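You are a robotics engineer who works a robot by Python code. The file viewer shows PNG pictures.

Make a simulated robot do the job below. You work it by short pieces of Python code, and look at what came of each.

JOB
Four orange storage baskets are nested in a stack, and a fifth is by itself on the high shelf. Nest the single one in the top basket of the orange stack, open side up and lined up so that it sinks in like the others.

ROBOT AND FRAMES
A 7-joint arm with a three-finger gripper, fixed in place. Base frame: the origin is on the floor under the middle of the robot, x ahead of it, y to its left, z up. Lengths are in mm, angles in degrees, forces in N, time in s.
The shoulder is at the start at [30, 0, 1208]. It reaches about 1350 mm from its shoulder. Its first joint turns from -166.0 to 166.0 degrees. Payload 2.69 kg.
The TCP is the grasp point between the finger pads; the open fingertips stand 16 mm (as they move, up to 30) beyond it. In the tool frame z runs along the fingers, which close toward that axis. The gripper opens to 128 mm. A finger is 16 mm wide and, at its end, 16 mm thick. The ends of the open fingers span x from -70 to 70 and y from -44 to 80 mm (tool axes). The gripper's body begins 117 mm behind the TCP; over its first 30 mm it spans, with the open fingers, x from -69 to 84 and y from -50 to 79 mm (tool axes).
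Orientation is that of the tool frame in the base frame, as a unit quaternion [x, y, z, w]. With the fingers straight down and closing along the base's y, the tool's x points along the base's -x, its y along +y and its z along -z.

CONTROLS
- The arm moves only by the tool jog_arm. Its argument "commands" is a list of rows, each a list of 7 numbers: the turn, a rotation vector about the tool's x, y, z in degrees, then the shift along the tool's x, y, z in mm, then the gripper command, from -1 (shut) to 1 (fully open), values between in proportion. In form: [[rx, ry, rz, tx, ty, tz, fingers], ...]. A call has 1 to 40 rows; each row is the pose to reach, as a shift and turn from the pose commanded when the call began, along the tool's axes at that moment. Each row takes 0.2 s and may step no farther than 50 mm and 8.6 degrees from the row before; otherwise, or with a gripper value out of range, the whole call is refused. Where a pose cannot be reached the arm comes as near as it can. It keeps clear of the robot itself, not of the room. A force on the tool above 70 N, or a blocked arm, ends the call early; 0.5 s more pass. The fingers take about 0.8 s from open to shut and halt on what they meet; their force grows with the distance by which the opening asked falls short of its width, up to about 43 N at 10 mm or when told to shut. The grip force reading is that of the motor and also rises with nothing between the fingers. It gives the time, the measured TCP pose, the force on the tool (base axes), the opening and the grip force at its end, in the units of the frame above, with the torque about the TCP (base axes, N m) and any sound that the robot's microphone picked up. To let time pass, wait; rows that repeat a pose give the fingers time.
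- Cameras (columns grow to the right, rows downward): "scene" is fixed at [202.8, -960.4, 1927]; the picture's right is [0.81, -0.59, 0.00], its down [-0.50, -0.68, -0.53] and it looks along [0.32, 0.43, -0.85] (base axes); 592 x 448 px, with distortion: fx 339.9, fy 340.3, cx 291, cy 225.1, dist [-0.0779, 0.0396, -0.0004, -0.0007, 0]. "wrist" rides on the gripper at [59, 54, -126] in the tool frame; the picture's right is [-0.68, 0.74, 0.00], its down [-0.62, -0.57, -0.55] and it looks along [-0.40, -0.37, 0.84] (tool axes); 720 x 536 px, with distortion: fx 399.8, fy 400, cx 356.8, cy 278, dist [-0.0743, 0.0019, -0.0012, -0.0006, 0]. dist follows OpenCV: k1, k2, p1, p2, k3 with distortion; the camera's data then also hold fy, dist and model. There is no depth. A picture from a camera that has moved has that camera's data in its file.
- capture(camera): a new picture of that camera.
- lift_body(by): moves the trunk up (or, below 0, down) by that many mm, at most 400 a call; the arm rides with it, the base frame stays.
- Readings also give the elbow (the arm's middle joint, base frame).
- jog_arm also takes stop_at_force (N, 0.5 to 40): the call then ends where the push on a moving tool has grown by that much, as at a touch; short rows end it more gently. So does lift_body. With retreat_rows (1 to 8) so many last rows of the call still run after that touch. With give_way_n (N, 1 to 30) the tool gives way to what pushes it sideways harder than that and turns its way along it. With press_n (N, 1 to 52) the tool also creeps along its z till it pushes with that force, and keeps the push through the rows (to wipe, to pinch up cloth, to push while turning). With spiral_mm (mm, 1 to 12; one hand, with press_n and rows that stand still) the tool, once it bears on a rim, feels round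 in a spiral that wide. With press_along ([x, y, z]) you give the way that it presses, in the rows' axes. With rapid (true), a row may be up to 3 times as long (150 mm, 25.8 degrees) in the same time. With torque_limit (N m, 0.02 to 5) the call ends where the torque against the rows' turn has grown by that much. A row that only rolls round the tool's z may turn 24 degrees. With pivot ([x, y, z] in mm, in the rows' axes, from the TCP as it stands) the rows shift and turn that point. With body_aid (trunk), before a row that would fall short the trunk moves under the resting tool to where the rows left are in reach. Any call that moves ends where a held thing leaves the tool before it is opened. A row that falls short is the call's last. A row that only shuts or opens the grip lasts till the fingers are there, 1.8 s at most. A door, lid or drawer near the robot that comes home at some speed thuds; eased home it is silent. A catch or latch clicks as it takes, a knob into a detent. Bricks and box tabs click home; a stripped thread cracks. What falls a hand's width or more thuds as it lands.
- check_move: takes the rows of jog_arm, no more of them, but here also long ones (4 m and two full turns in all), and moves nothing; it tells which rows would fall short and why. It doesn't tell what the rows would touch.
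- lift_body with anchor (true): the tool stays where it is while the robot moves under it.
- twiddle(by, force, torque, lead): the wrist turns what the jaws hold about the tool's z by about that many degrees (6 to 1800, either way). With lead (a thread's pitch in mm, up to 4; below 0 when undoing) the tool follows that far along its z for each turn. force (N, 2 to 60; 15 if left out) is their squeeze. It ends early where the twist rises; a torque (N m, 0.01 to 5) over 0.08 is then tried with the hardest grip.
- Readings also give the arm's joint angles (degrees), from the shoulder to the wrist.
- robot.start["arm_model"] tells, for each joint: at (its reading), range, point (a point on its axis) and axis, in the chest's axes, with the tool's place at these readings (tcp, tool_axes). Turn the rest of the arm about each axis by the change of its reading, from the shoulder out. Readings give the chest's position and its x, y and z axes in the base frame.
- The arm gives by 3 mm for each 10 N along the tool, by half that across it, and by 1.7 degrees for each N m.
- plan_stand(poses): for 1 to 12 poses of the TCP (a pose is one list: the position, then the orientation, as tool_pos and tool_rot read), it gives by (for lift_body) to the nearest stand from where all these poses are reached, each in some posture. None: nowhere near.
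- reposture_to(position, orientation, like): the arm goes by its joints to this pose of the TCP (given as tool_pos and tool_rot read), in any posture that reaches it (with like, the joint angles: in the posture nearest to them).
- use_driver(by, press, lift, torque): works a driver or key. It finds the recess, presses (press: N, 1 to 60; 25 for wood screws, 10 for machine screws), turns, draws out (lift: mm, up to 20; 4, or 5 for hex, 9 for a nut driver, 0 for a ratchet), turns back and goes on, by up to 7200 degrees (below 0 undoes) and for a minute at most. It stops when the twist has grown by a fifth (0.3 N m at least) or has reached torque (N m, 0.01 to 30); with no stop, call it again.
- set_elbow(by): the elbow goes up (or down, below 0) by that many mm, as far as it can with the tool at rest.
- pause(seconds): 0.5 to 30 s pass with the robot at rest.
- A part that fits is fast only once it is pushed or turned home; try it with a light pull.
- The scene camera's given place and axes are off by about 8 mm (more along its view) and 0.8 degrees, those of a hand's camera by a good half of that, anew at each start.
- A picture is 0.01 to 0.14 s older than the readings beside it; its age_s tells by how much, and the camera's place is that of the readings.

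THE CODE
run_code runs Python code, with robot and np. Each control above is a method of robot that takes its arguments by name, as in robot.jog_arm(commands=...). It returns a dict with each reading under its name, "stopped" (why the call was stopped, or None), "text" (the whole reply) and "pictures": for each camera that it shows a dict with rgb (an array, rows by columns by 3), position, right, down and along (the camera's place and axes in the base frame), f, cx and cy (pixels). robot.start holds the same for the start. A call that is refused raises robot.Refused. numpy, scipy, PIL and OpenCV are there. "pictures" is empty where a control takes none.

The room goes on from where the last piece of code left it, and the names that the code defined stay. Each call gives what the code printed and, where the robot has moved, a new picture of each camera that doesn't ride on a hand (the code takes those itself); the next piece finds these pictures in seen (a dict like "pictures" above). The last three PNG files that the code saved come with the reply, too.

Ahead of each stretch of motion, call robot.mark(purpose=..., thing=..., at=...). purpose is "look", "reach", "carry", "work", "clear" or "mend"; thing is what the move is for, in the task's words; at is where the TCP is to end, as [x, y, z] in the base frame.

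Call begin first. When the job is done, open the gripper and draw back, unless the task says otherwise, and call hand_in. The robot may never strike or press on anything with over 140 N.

Request:
begin()

```text
The code runs in /workdir/runs/start0.
time: 0.0
tool_pos: [276.2, -525.1, 1268.7]
tool_rot: [0.0, 1.0, 0.0, 0.001]
contact_force: [0.0, 0.7, -0.3]
moment: [0.0, -0.01, -0.03]
finger_gap: 128.2
grasp_force: 0.0
joint angles: [64.9, -4.7, 22.4, 98.3, 0.0, 64.0, -65.0]
elbow: [74.3, -93.1, 1734.0]
trunk travel left (down, up): [-155.0, 195.0]
chest position: [-0.1, -0.2, 1206.8]
chest axes: [[1.0, 0.0003, 0.0], [-0.0003, 1.0, 0.0], [0.0, 0.0, 1.0]]
at 0 s; pictures: scene
```

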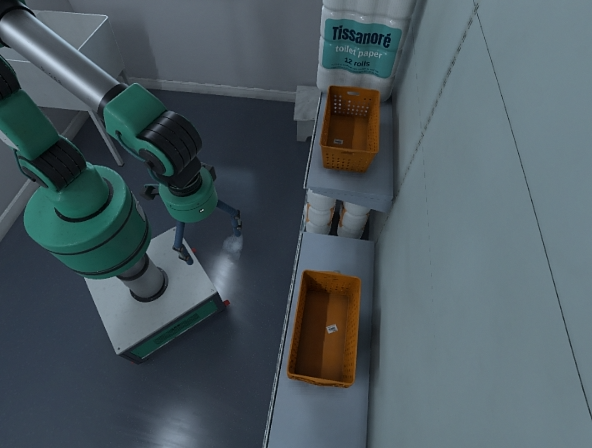

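```python
from PIL import Image
import cv2
print(robot.start.keys())
print(robot.start['arm_model'])
s=robot.capture(camera='scene'); w=robot.capture(camera='wrist')
print(s['text'])
S=s['pictures']['scene']; W=w['pictures']['wrist']
for P in (S,W): print({k:v for k,v in P.items() if k!='rgb'})
im=Image.fromarray(S['rgb'])
im.crop((280,60,420,240)).resize((980,1260),Image.BICUBIC).save('a.png')
im.crop((260,240,400,420)).resize((980,1260),Image.BICUBIC).save('b.png')
Image.fromarray(W['rgb']).save('w.png')
```

```text
dict_keys(['stopped', 'text', 'time', 'tool_pos', 'tool_rot', 'contact_force', 'moment', 'finger_gap', 'grasp_force', 'joint angles', 'elbow', 'trunk travel left (down, up)', 'chest position', 'chest axes', 'pictures', 'arm_model'])
{'at': [64.94, -4.75, 22.44, 98.31, 0.0, 64.0, -64.95], 'range': [[-164.0, 164.0], [-84.0, 118.0], [-26.0, 95.0], [2.0, 147.0], [-164.0, 164.0], [-115.0, 115.0], [-172.0, 172.0]], 'point': [[30.0, 0.0, -177.7], [30.0, 0.1, 0.3], [20.3, 20.7, 274.9], [73.9, -93.9, 523.8], [144.2, -244.4, 492.9], [276.0, -526.1, 341.3], [276.0, -526.1, 271.3]], 'axis': [[0.0, 0.0, -1.0], [0.9059, 0.4235, 0.0], [0.9059, 0.4235, 0.0], [0.9059, 0.4235, 0.0], [0.3807, -0.8142, -0.4383], [0.9059, 0.4236, 0.0], [0.0, -0.0001, -1.0]], 'slides': [False, False, False, False, False, False, False], 'tcp': [276.0, -526.1, 61.3], 'tool_axes': [[-1.0, -0.0002, 0.0], [-0.0002, 1.0, -0.0001], [0.0, -0.0001, -1.0]]}
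taken
{'position': array([ 202.8, -960.4, 1927. ]), 'right': array([ 0.8054, -0.5927,  0.    ]), 'down': array([-0.501 , -0.6808, -0.5343]), 'along': array([ 0.3167,  0.4303, -0.8453]), 'f': 339.9, 'cx': 291.0, 'cy': 225.1, 'fy': 340.3, 'dist': array([-0.0779,  0.0396, -0.0004, -0.0007,  0.    ]), 'model': 'radial', 'age_s': 0.121}
{'position': array([ 216. , -471.6, 1394.7]), 'right': array([ 0.6759,  0.737 , -0.001 ]), 'down': array([ 0.6171, -0.5652,  0.5475]), 'along': array([ 0.4028, -0.3707, -0.8368]), 'f': 399.8, 'cx': 356.8, 'cy': 278.0, 'fy': 400.0, 'dist': array([-0.0743,  0.0019, -0.0012, -0.0006,  0.    ]), 'model': 'radial', 'age_s': 0.118}
at 0 s; pictures: a.png, b.png, w.png
```

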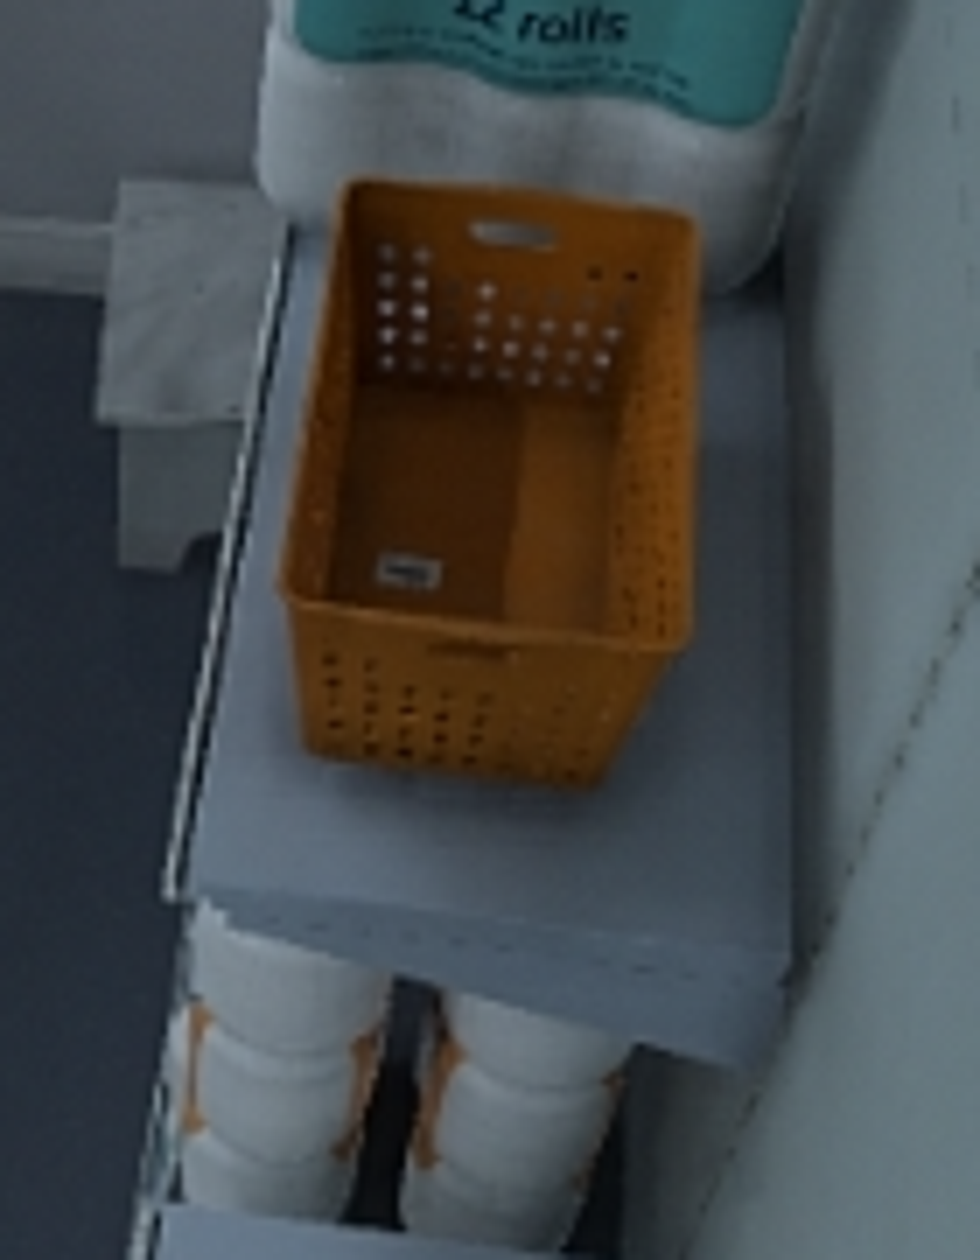

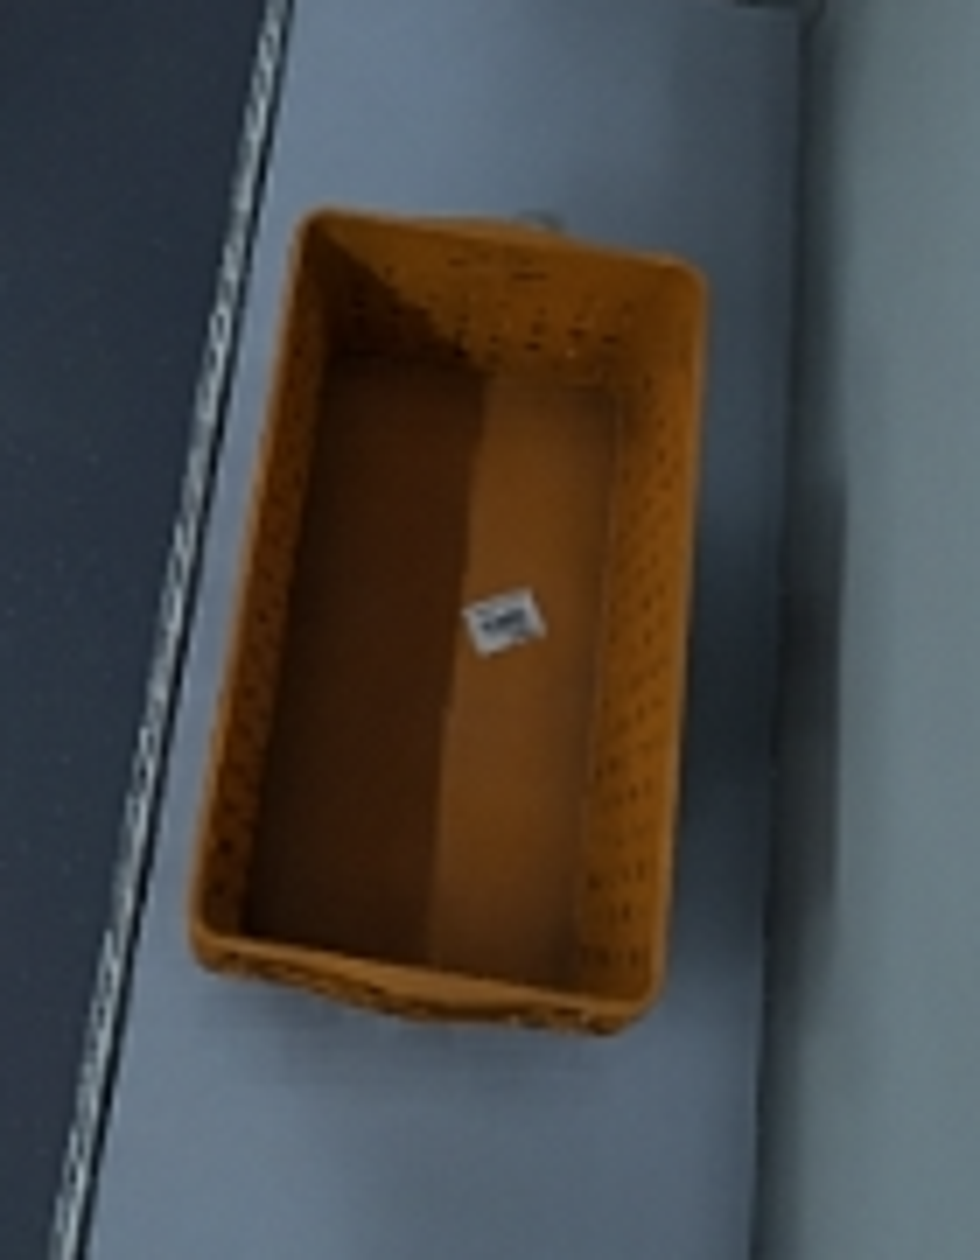

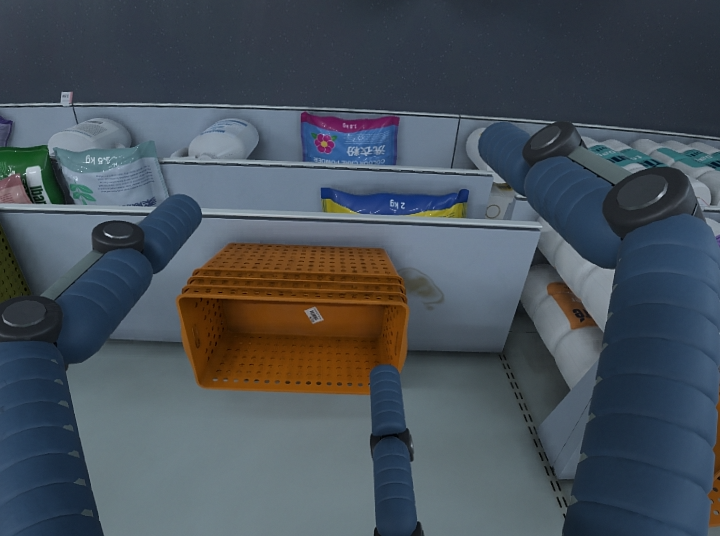

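```python
from scipy.spatial.transform import Rotation as Rot
from scipy.optimize import least_squares
def Kmat(P): return np.array([[P['f'],0,P['cx']],[0,P.get('fy',P['f']),P['cy']],[0,0,1.]])
def Rm(P):
    M=np.array([P['right'],P['down'],P['along']],float); u,_,vt=np.linalg.svd(M); return u@vt
def ray(P,uv):
    n=cv2.undistortPointsIter(np.array([[uv]],float),Kmat(P),np.array(P['dist'],float),None,None,(3,50,1e-9))[0,0]
    d=Rm(P).T@np.array([n[0],n[1],1]); return d/np.linalg.norm(d)
def proj(P,X):
    X=np.atleast_2d(np.array(X,float)); Xc=(X-P['position'])@Rm(P).T
    return cv2.projectPoints(Xc,np.zeros(3),np.zeros(3),Kmat(P),np.array(P['dist'],float))[0][:,0]
def atz(P,uv,z):
    d=ray(P,uv); return P['position']+d*(z-P['position'][2])/d[2]
def tri(obs):
    A=np.zeros((3,3));b=np.zeros(3)
    for P,uv in obs:
        d=ray(P,uv);M=np.eye(3)-np.outer(d,d);A+=M;b+=M@P['position']
    X=np.linalg.solve(A,b)
    return X,[np.round(proj(P,X)[0]-uv,1) for P,uv in obs]
from PIL import ImageDraw
def zoom(P,box,k,name,pts=None,lines=None,gamma=1.0,grid=0):
    a=(255*(P['rgb']/255.)**gamma).astype(np.uint8)
    im=Image.fromarray(a).crop(box).resize(((box[2]-box[0])*k,(box[3]-box[1])*k),Image.BICUBIC)
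    d=ImageDraw.Draw(im)
    f=lambda p:((p[0]+.5-box[0])*k,(p[1]+.5-box[1])*k)
    if grid:
        for x in range((box[0]//grid+1)*grid,box[2],grid):
            d.line([f((x,box[1])),f((x,box[1]+2))],fill='yellow'); d.text((f((x,0))[0]+2,12),str(x),fill='yellow')
        for y in range((box[1]//grid+1)*grid,box[3],grid):
            d.line([f((box[0],y)),f((box[0]+2,y))],fill='yellow'); d.text((12,f((0,y))[1]+2),str(y),fill='yellow')
    if pts is not None:
        for p in pts:
            x,y=f(p); d.ellipse((x-3,y-3,x+3,y+3),outline='cyan')
    if lines is not None:
        for L in lines: d.line([f(p) for p in L],fill='cyan')
    im.save(name)
zoom(W,(165,230,425,405),5,'a.png',gamma=0.7,grid=20)
zoom(S,(0,0,592,448),2,'b.png',gamma=0.7,grid=50)
```

```text
at 0 s; pictures: a.png, b.png
```

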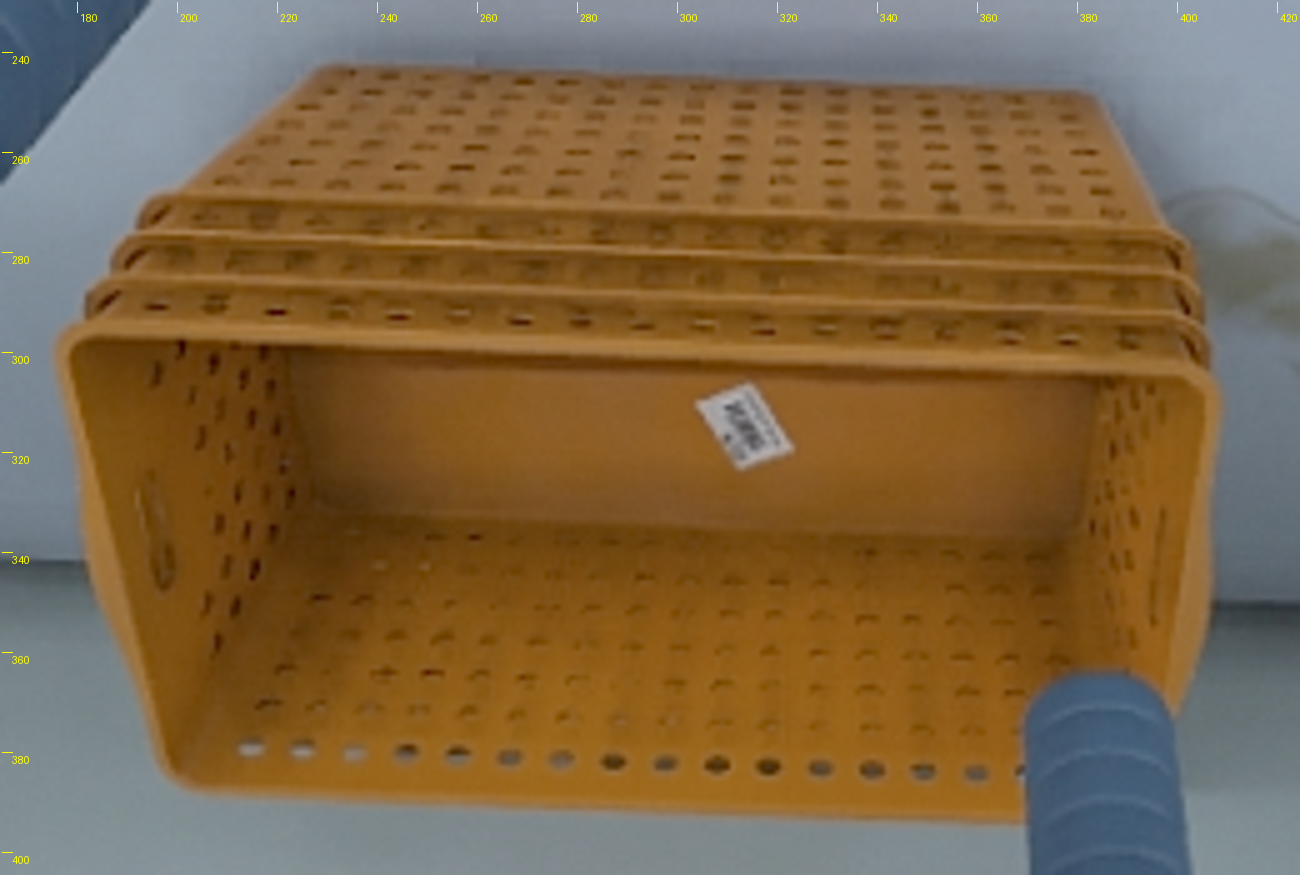

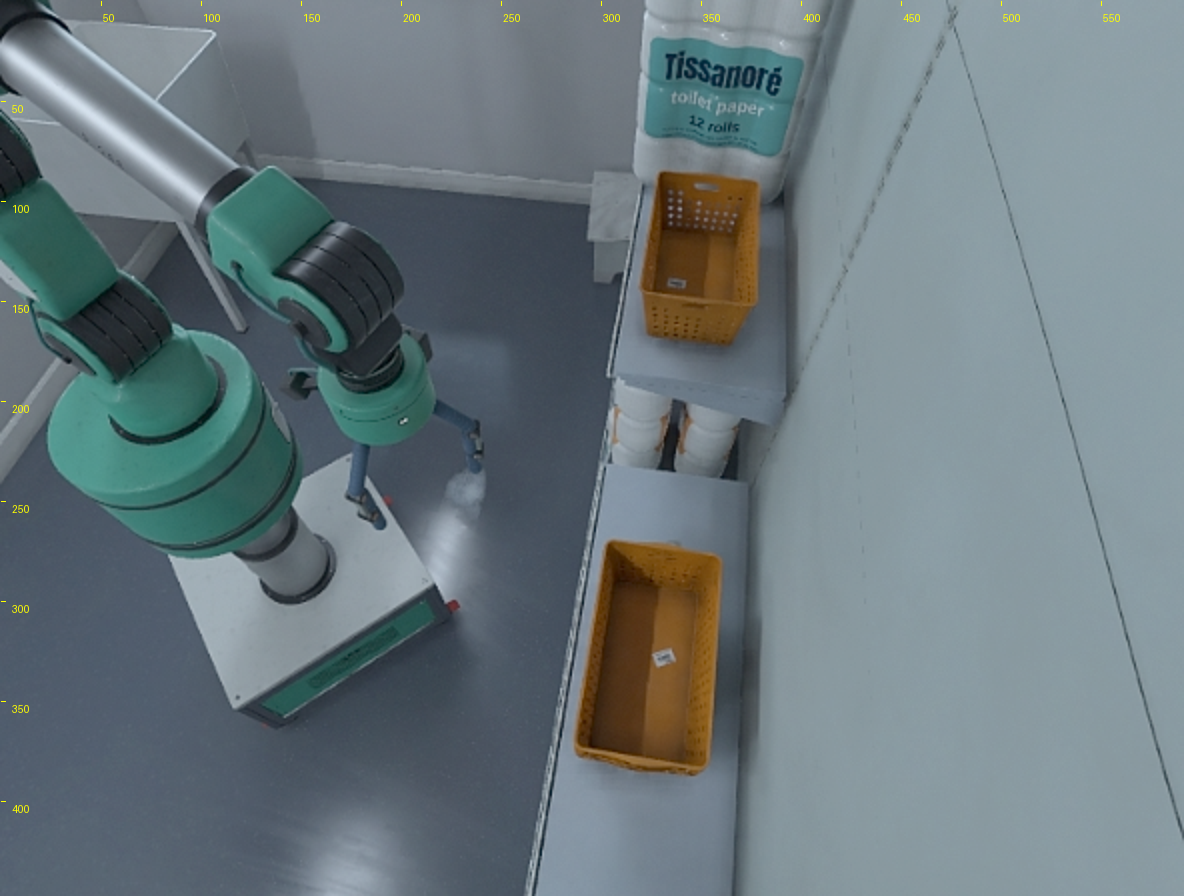

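```python
np.set_printoptions(suppress=True,precision=1,linewidth=150)
c={}
for n,a,b in [('fn',(286.2,374.5),(174.5,294.1)),('ff',(303.1,268.5),(409.7,301.5)),('bn',(353.8,384.9),(198.1,388.5)),('label',(331.4,328.4),(313.5,314.9)),('shelf front far',(303,231.5),(541,229)),('shelf back far',(373.5,240.5),(503,352))]:
    X,e=tri([(S,a),(W,b)]); c[n]=X; print(n,X,e)
z=np.mean([c[k][2] for k in ('fn','ff','bn')])
q=[atz(S,uv,z) for uv in [(286.2,374.5),(303.1,268.5),(361.2,276.6),(353.8,384.9)]]
print(np.array(q))
for i in range(4):
    d=q[(i+1)%4]-q[i]; print(np.linalg.norm(d),np.degrees(np.arctan2(d[1],d[0])))
f=lambda x,y:(280+x/7-.5,60+y/7-.5)
sing=[f(275,600),f(342,175),f(703,210),f(692,655)]
for z in (1100,1150,1200,1250,1300):
    q=[atz(S,uv,z) for uv in sing]
    print(z,np.array(q).ravel())
    print([ (round(np.linalg.norm(q[(i+1)%4]-q[i])),round(np.degrees(np.arctan2(*(q[(i+1)%4]-q[i])[[1,0]])),1)) for i in range(4)])
```

```text
fn [ 274.2 -842.5  984.1] [array([-0.,  0.]), array([0., 0.])]
ff [ 491.3 -628.3  980.9] [array([-0.4,  0.9]), array([2.1, 1.2])]
bn [ 397.8 -966.6  986.7] [array([-0.1,  0.1]), array([0.2, 0.1])]
label [ 472.5 -803.6  875.5] [array([-0.2,  0.3]), array([0.6, 0.4])]
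shelf front far [ 642.6 -439.9  799. ] [array([-0.2,  0.8]), array([1.9, 0.7])]
shelf back far [ 832.5 -633.6  807.9] [array([-0.1,  0.4]), array([0.7, 0.3])]
[[ 274.3 -842.5  983.9]
 [ 493.3 -627.8  983.9]
 [ 617.8 -753.2  983.9]
 [ 398.7 -966.5  983.9]]
306.7346056116547 44.42619404991028
176.68765265691326 -45.2187440302334
305.802203975708 -135.7580935384985
175.71238586485222 135.08778969427627
1100 [ 778.8 -337.1 1100.  1022.5  -96.8 1100.  1167.8 -239.5 1100.   918.1 -483.2 1100. ]
[(342, np.float64(44.6)), (204, np.float64(-44.5)), (349, np.float64(-135.7)), (202, np.float64(133.6))]
1150 [ 744.  -374.7 1150.   973.  -149.  1150.  1109.4 -283.1 1150.   874.8 -512.1 1150. ]
[(322, np.float64(44.6)), (191, np.float64(-44.5)), (328, np.float64(-135.7)), (190, np.float64(133.6))]
1200 [ 709.2 -412.4 1200.   923.4 -201.2 1200.  1051.1 -326.6 1200.   831.6 -540.9 1200. ]
[(301, np.float64(44.6)), (179, np.float64(-44.5)), (307, np.float64(-135.7)), (177, np.float64(133.6))]
1250 [ 674.4 -450.1 1250.   873.8 -253.4 1250.   992.8 -370.2 1250.   788.3 -569.8 1250. ]
[(280, np.float64(44.6)), (167, np.float64(-44.5)), (286, np.float64(-135.7)), (165, np.float64(133.6))]
1300 [ 639.5 -487.8 1300.   824.3 -305.6 1300.   934.4 -413.8 1300.   745.1 -598.6 1300. ]
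[(259, np.float64(44.6)), (154, np.float64(-44.5)), (265, np.float64(-135.7)), (153, np.float64(133.6))]
at 0 s; pictures: none, as the robot has not moved
```

```python
r0=robot.start
def pose(r): return np.array(r['tool_pos'],float),Rot.from_quat(r['tool_rot'])
p0,R0=pose(r0)
pts=[]
for a in (90,210,330):
    for zz in (8,-10,-30):
        pts.append(p0+R0.apply([72*np.cos(np.radians(a)),72*np.sin(np.radians(a)),zz]))
zoom(W,(0,0,720,536),2,'a.png',pts=proj(W,pts),gamma=0.7,grid=50)
zoom(S,(135,150,260,280),8,'b.png',pts=proj(S,pts),gamma=0.7,grid=10)
ang=np.radians(44.5); U=np.array([np.cos(ang),np.sin(ang),0]); N=np.array([np.sin(ang),-np.cos(ang),0]); Z=np.array([0,0,1.])
un=lambda X:np.array([np.dot(X,U),np.dot(X,N),X[2]])
for k in c: print(k,un(c[k]))
def atn(P,uv,n):
    d=ray(P,uv); return P['position']+d*(n-P['position']@N)/(d@N)
g=lambda x,y:(165+x/5-.5,230+y/5-.5)
for y in (338,292,248,208): print(un(atn(W,g(640,y),793)))
for xy in [(318,65),(1097,92)]: print('bottom',un(atz(W,g(*xy),803)))
for xy in [(305,755),(600,792),(190,885),(790,955)]: print('high',un(atz(S,f(*xy),1090)))
for uv in sing: print(un(atz(S,uv,1200)))
```

```text
fn [-394.9  793.1  984.1]
ff [-90.  792.5 980.9]
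bn [-393.7  968.2  986.7]
label [-226.2  904.4  875.5]
shelf front far [150.  764.2 799. ]
shelf back far [ 149.7 1035.5  807.9]
[-243.8  793.   979. ]
[-246.6  793.   958.5]
[-249.4  793.   937.4]
[-252.2  793.   917.1]
bottom [-377.2  814.5  803. ]
bottom [-114.5  811.4  803. ]
high [ 231.   811.2 1090. ]
high [ 230.9  949.  1090. ]
high [ 145.4  768.5 1090. ]
high [ 149.5 1036.8 1090. ]
[ 216.8  791.2 1200. ]
[ 517.6  790.7 1200. ]
[ 520.7  969.7 1200. ]
[ 214.   968.7 1200. ]
at 0 s; pictures: a.png, b.png
```

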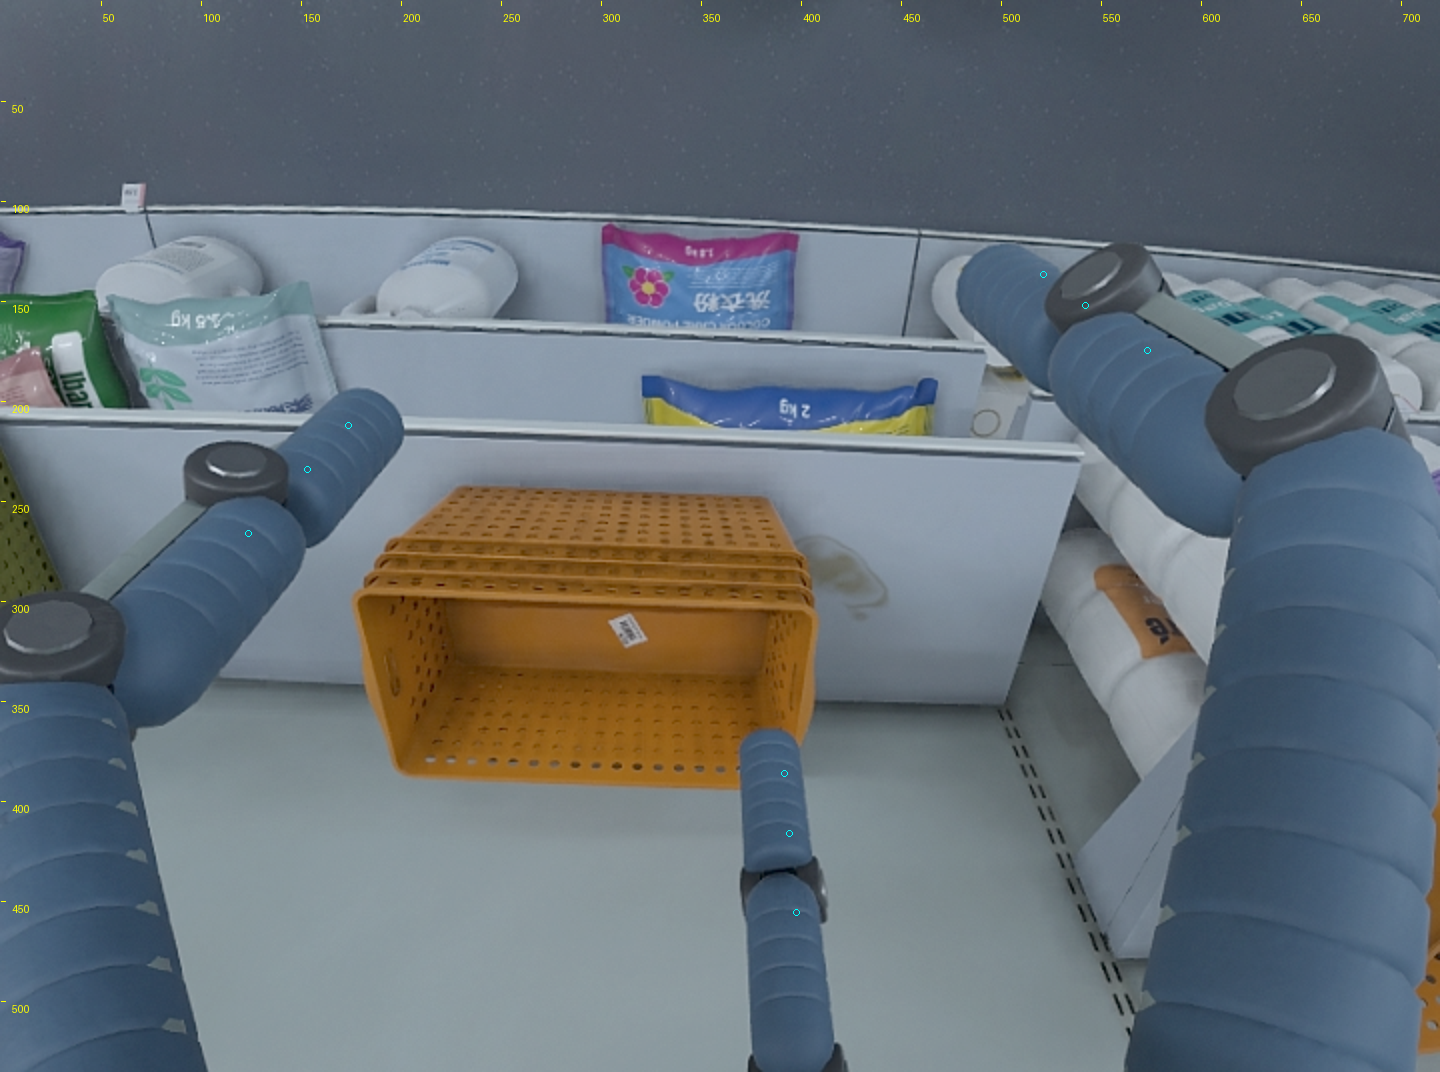

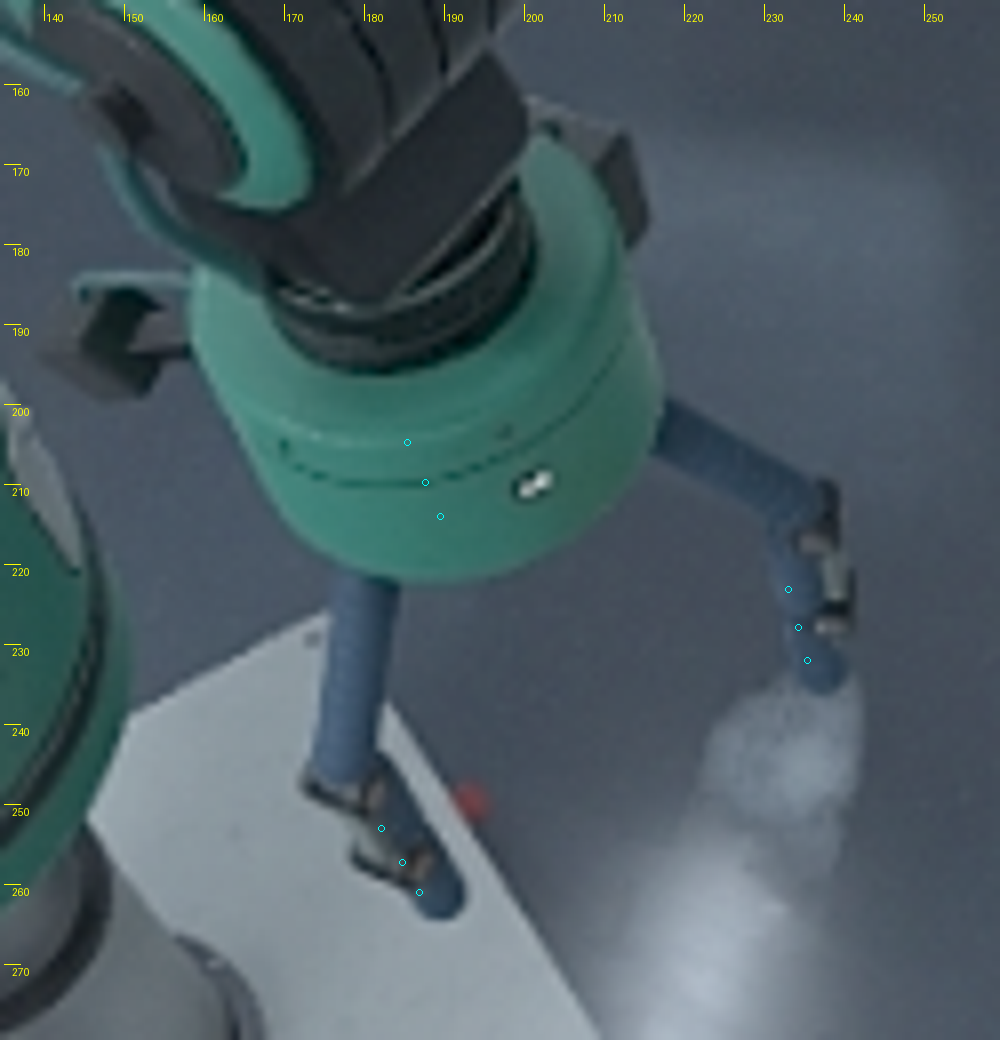

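```python
from scipy.spatial.transform import Slerp
def B(u,n,z): return u*U+n*N+z*Z
def Rtool(tilt):
    t=np.radians(tilt); z=-Z*np.cos(t)+N*np.sin(t); x=-U; y=np.cross(z,x)
    return Rot.from_matrix(np.array([x,y,z]).T)
cmd={'p':p0.copy(),'R':R0,'g':1.0}
gv=lambda mm: mm/64-1
def rows_of(path):
    out=[]
    for p,R,g_ in path:
        out.append([*map(float,(cmd['R'].inv()*R).as_rotvec(degrees=True)),*map(float,cmd['R'].inv().apply(p-cmd['p'])),float(g_)])
    return out
def ease(n,a=0.3):
    t=(np.arange(n)+.5)/n; v=np.minimum(1,np.minimum(t,1-t)/a); v=np.sin(v*np.pi/2); s=np.cumsum(v); return s/s[-1]
def line(p,R,g_,n):
    sl=Slerp([0,1],Rot.concatenate([cmd['R'],R]))
    return [(cmd['p']+(p-cmd['p'])*s,sl(min(1,s)),cmd['g']+(g_-cmd['g'])*s) for s in ease(n)]
def go(path,**k):
    r=robot.jog_arm(commands=rows_of(path),**k)
    if r['stopped']:
        cmd['p'],cmd['R']=pose(r); cmd['g']=path[-1][2]
    else: cmd['p'],cmd['R'],cmd['g']=path[-1]
    print(r['text']); print('un',un(pose(r)[0]),'cmd',un(cmd['p']),'rot err',(pose(r)[1]*cmd['R'].inv()).as_rotvec(degrees=True))
    return r
Rg=Rtool(8)
pre=B(367,783,1285)
print(robot.check_move(commands=rows_of([(pre,Rg,0),(B(367,797,1205),Rg,0),(B(367,797,1250),Rg,0),(B(-30,797,1240),Rg,0),(B(-242,797,1130),Rg,0),(B(-242,797,1005),Rg,0),(B(-242,797,1005),Rtool(25),0)]))['text'])
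```

```text
every row is in reach
at 0 s; pictures: scene
```

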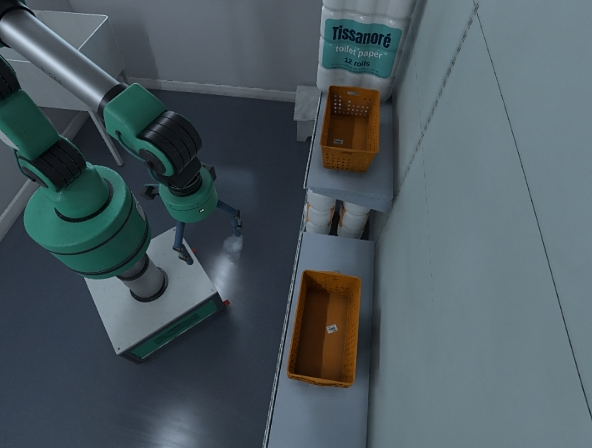

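```python
robot.mark(purpose='reach',thing='single orange basket on the high shelf',at=[float(v) for v in B(367,797,1205)])
r1=go(line(pre,Rg,gv(44),19))
W1=robot.capture(camera='wrist')['pictures']['wrist']; S1=robot.capture(camera='scene')['pictures']['scene']
zoom(W1,(0,0,720,536),2,'a.png',gamma=0.7,grid=50)
zoom(S1,(260,0,420,200),6,'b.png',gamma=0.7,grid=10)
```

```text
time: 4.2
tool_pos: [810.5, -301.5, 1284.5]
tool_rot: [-0.377, 0.924, -0.064, 0.025]
contact_force: [0.3, -0.2, 1.0]
moment: [0.05, 0.03, -0.01]
finger_gap: 44.2
grasp_force: 0.0
joint angles: [20.0, 21.0, 16.1, 68.9, -3.8, 67.0, -63.1]
elbow: [313.9, -102.8, 1656.9]
joints allow a turn about the tool's z of: [230.0, -100.0]
trunk travel left (down, up): [-155.0, 195.0]
chest position: [0.1, -0.3, 1206.8]
chest axes: [[1.0, 0.0003, -0.0002], [-0.0003, 1.0, 0.0001], [0.0002, -0.0001, 1.0]]
un [ 366.8  783.1 1284.5] cmd [ 367.  783. 1285.] rot err [ 0.   0.2 -0.1]
at 4 s; pictures: scene, a.png, b.png
```

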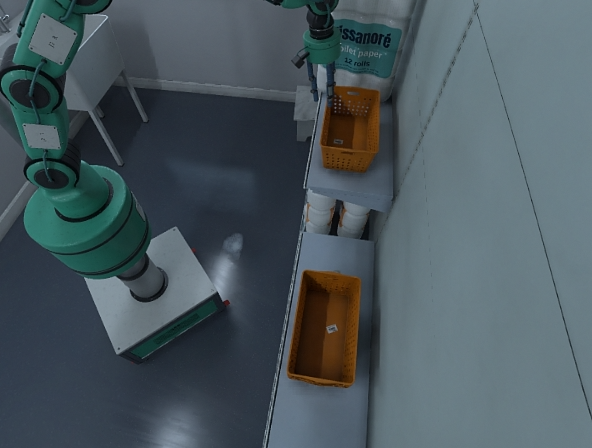

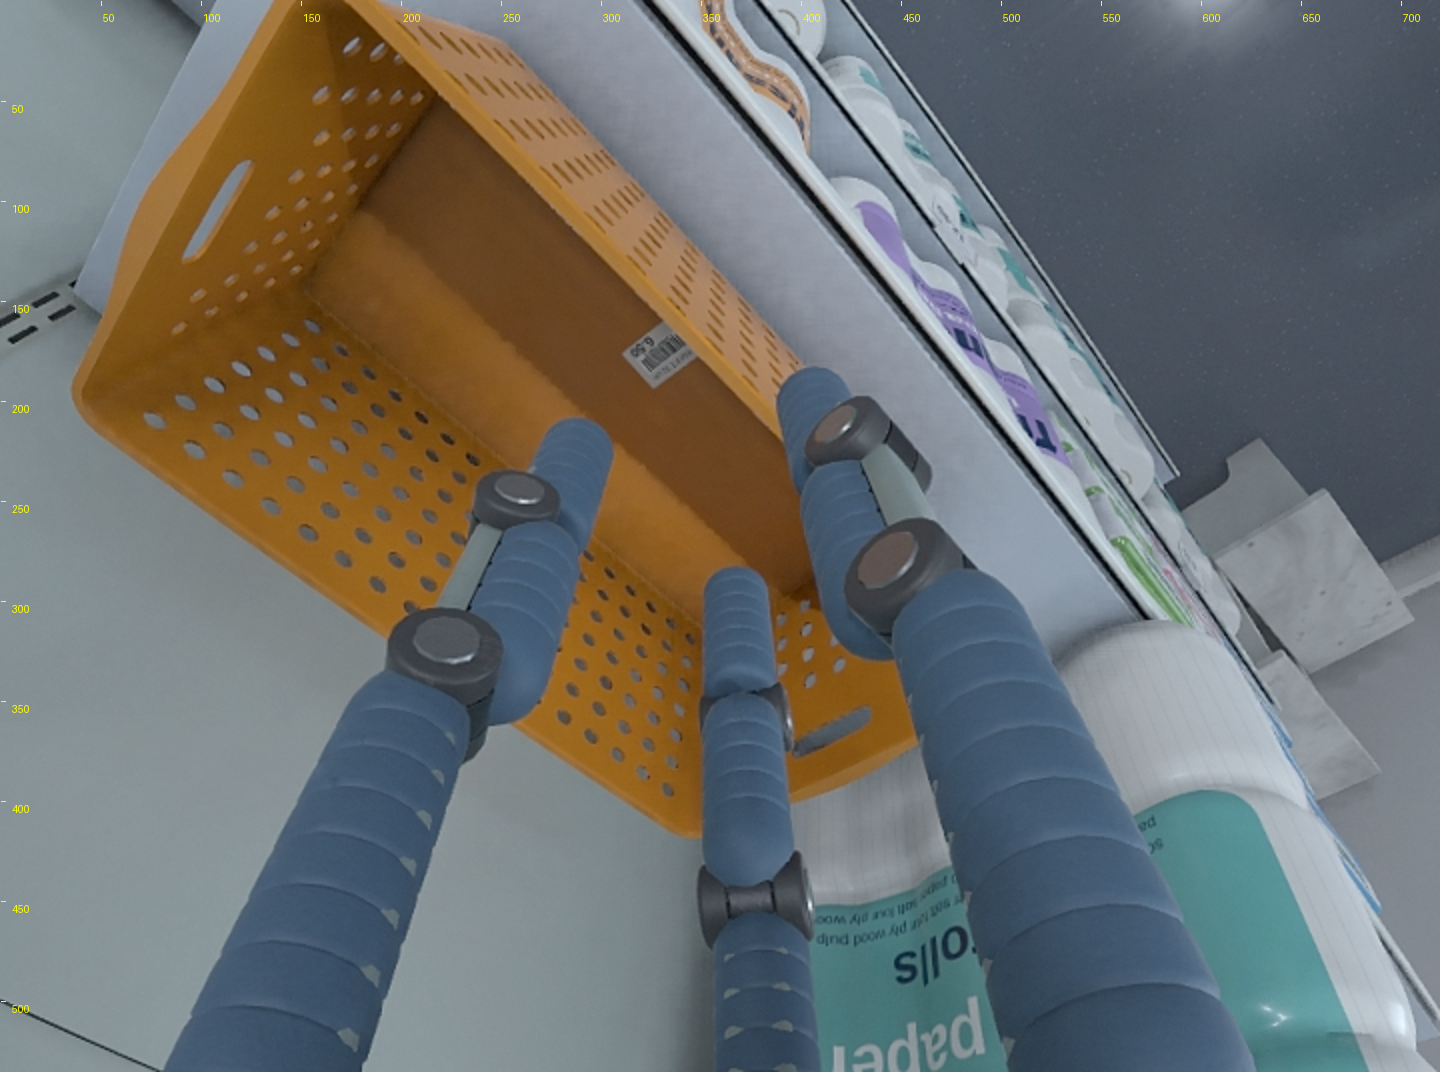

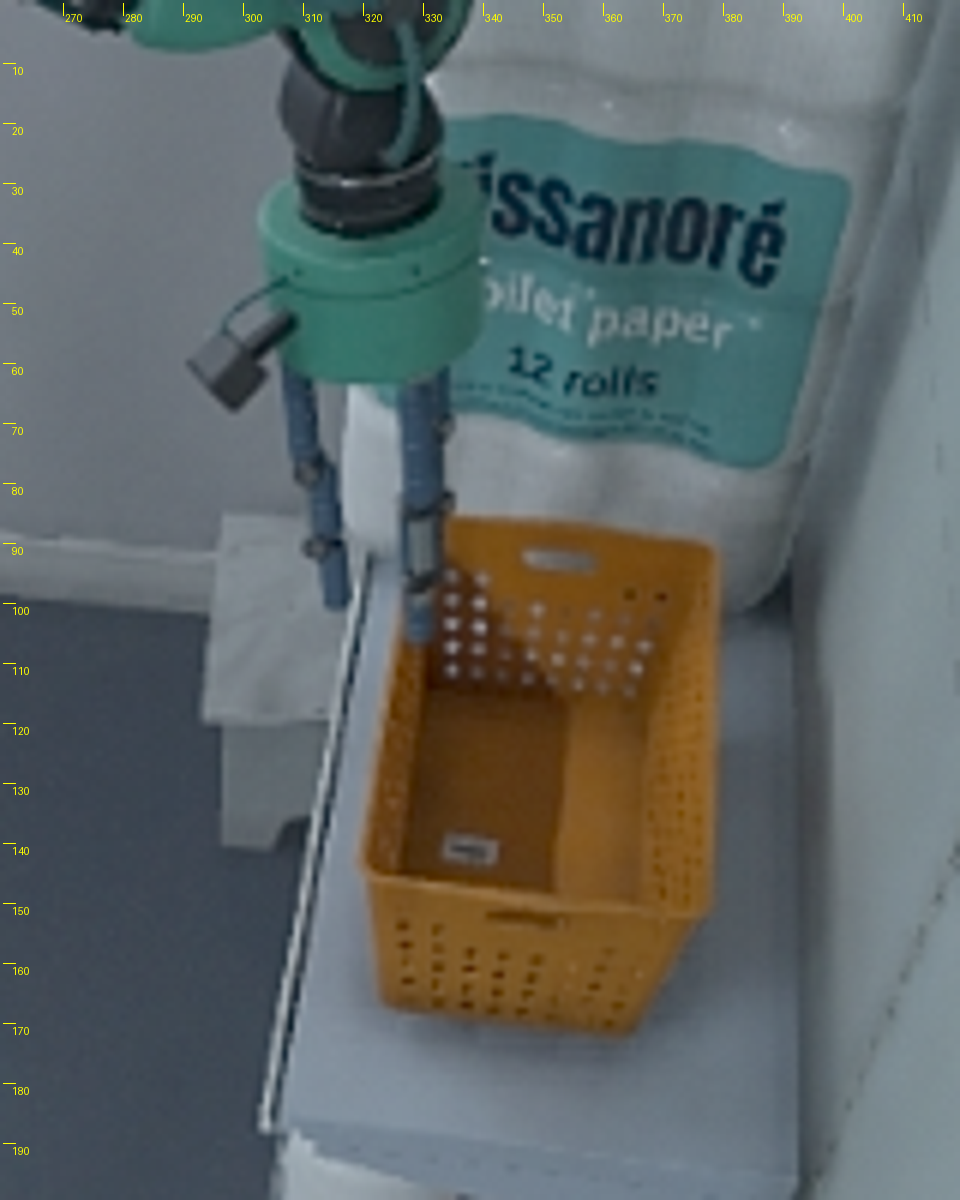

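```python
prs=[('slot near',(346.8,151.5),(109,105.5)),('slot far',(352.3,92.5),(415.5,365.5)),('label',(337.5,141),(332.5,176)),('bn',(378.4,153.1),(32,204)),('bf',(379.9,89.5),(343,421))]
for n,a,b in prs:
    X,e=tri([(S1,a),(W1,b)]); print(n,un(X),e)
p1,R1=pose(r1)
def intool(P,p,R):
    Q=dict(P); Q['position']=R.inv().apply(P['position']-p)
    for k in ('right','down','along'): Q[k]=R.inv().apply(P[k])
    return Q
WT=intool(W1,p1,R1); print(WT['position'],Rm(WT).round(3).tolist())
for tips in ([(406.5,202),(367.5,299),(288,226)],[(502,146),(385,379),(180,215)]):
  for z in (8,12,16,20,24,28):
    q=np.array([atz(WT,uv,z) for uv in tips]); cc=q.mean(0)
    print(z,cc,np.linalg.norm(q-cc,axis=1))
zoom(W1,(240,160,480,380),5,'a.png',gamma=0.7,grid=20)
zoom(W1,(20,0,300,240),5,'b.png',gamma=0.7,grid=20)
```

```text
slot near [ 234.2  880.  1173.1] [array([ 0.8, -0.5]), array([ 1.2, -4.6])]
slot far [ 526.8  878.6 1174.2] [array([ 0.3, -0.6]), array([-0.2, -2.7])]
label [ 377.3  850.7 1076.8] [array([ 0.8, -0.4]), array([ 1.3, -3.4])]
bn [ 228.1  973.5 1190.1] [array([ 0.9, -0.8]), array([ 1. , -5.2])]
bf [ 534.5  971.7 1192.7] [array([ 0.2, -0.6]), array([-0.3, -2. ])]
[  59.5   53.6 -126.6] [[-0.677, 0.736, -0.0], [-0.615, -0.566, -0.549], [-0.405, -0.371, 0.836]]
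8 [6.1 3.2 8. ] [25.8 26.2 25.8]
12 [ 4.5  1.7 12. ] [26.6 27.  26.6]
16 [ 3.   0.2 16. ] [27.4 27.8 27.3]
20 [ 1.4 -1.3 20. ] [28.1 28.5 28.1]
24 [-0.2 -2.8 24. ] [28.9 29.3 28.9]
28 [-1.8 -4.3 28. ] [29.7 30.1 29.6]
8 [ 0.3 -2.   8. ] [67.6 67.8 67.7]
12 [-1.4 -3.6 12. ] [69.6 69.8 69.7]
16 [-3.2 -5.3 16. ] [71.6 71.8 71.7]
20 [-4.9 -6.9 20. ] [73.6 73.8 73.7]
24 [-6.7 -8.6 24. ] [75.6 75.9 75.7]
28 [ -8.4 -10.3  28. ] [77.6 77.9 77.8]
at 4 s; pictures: a.png, b.png
```

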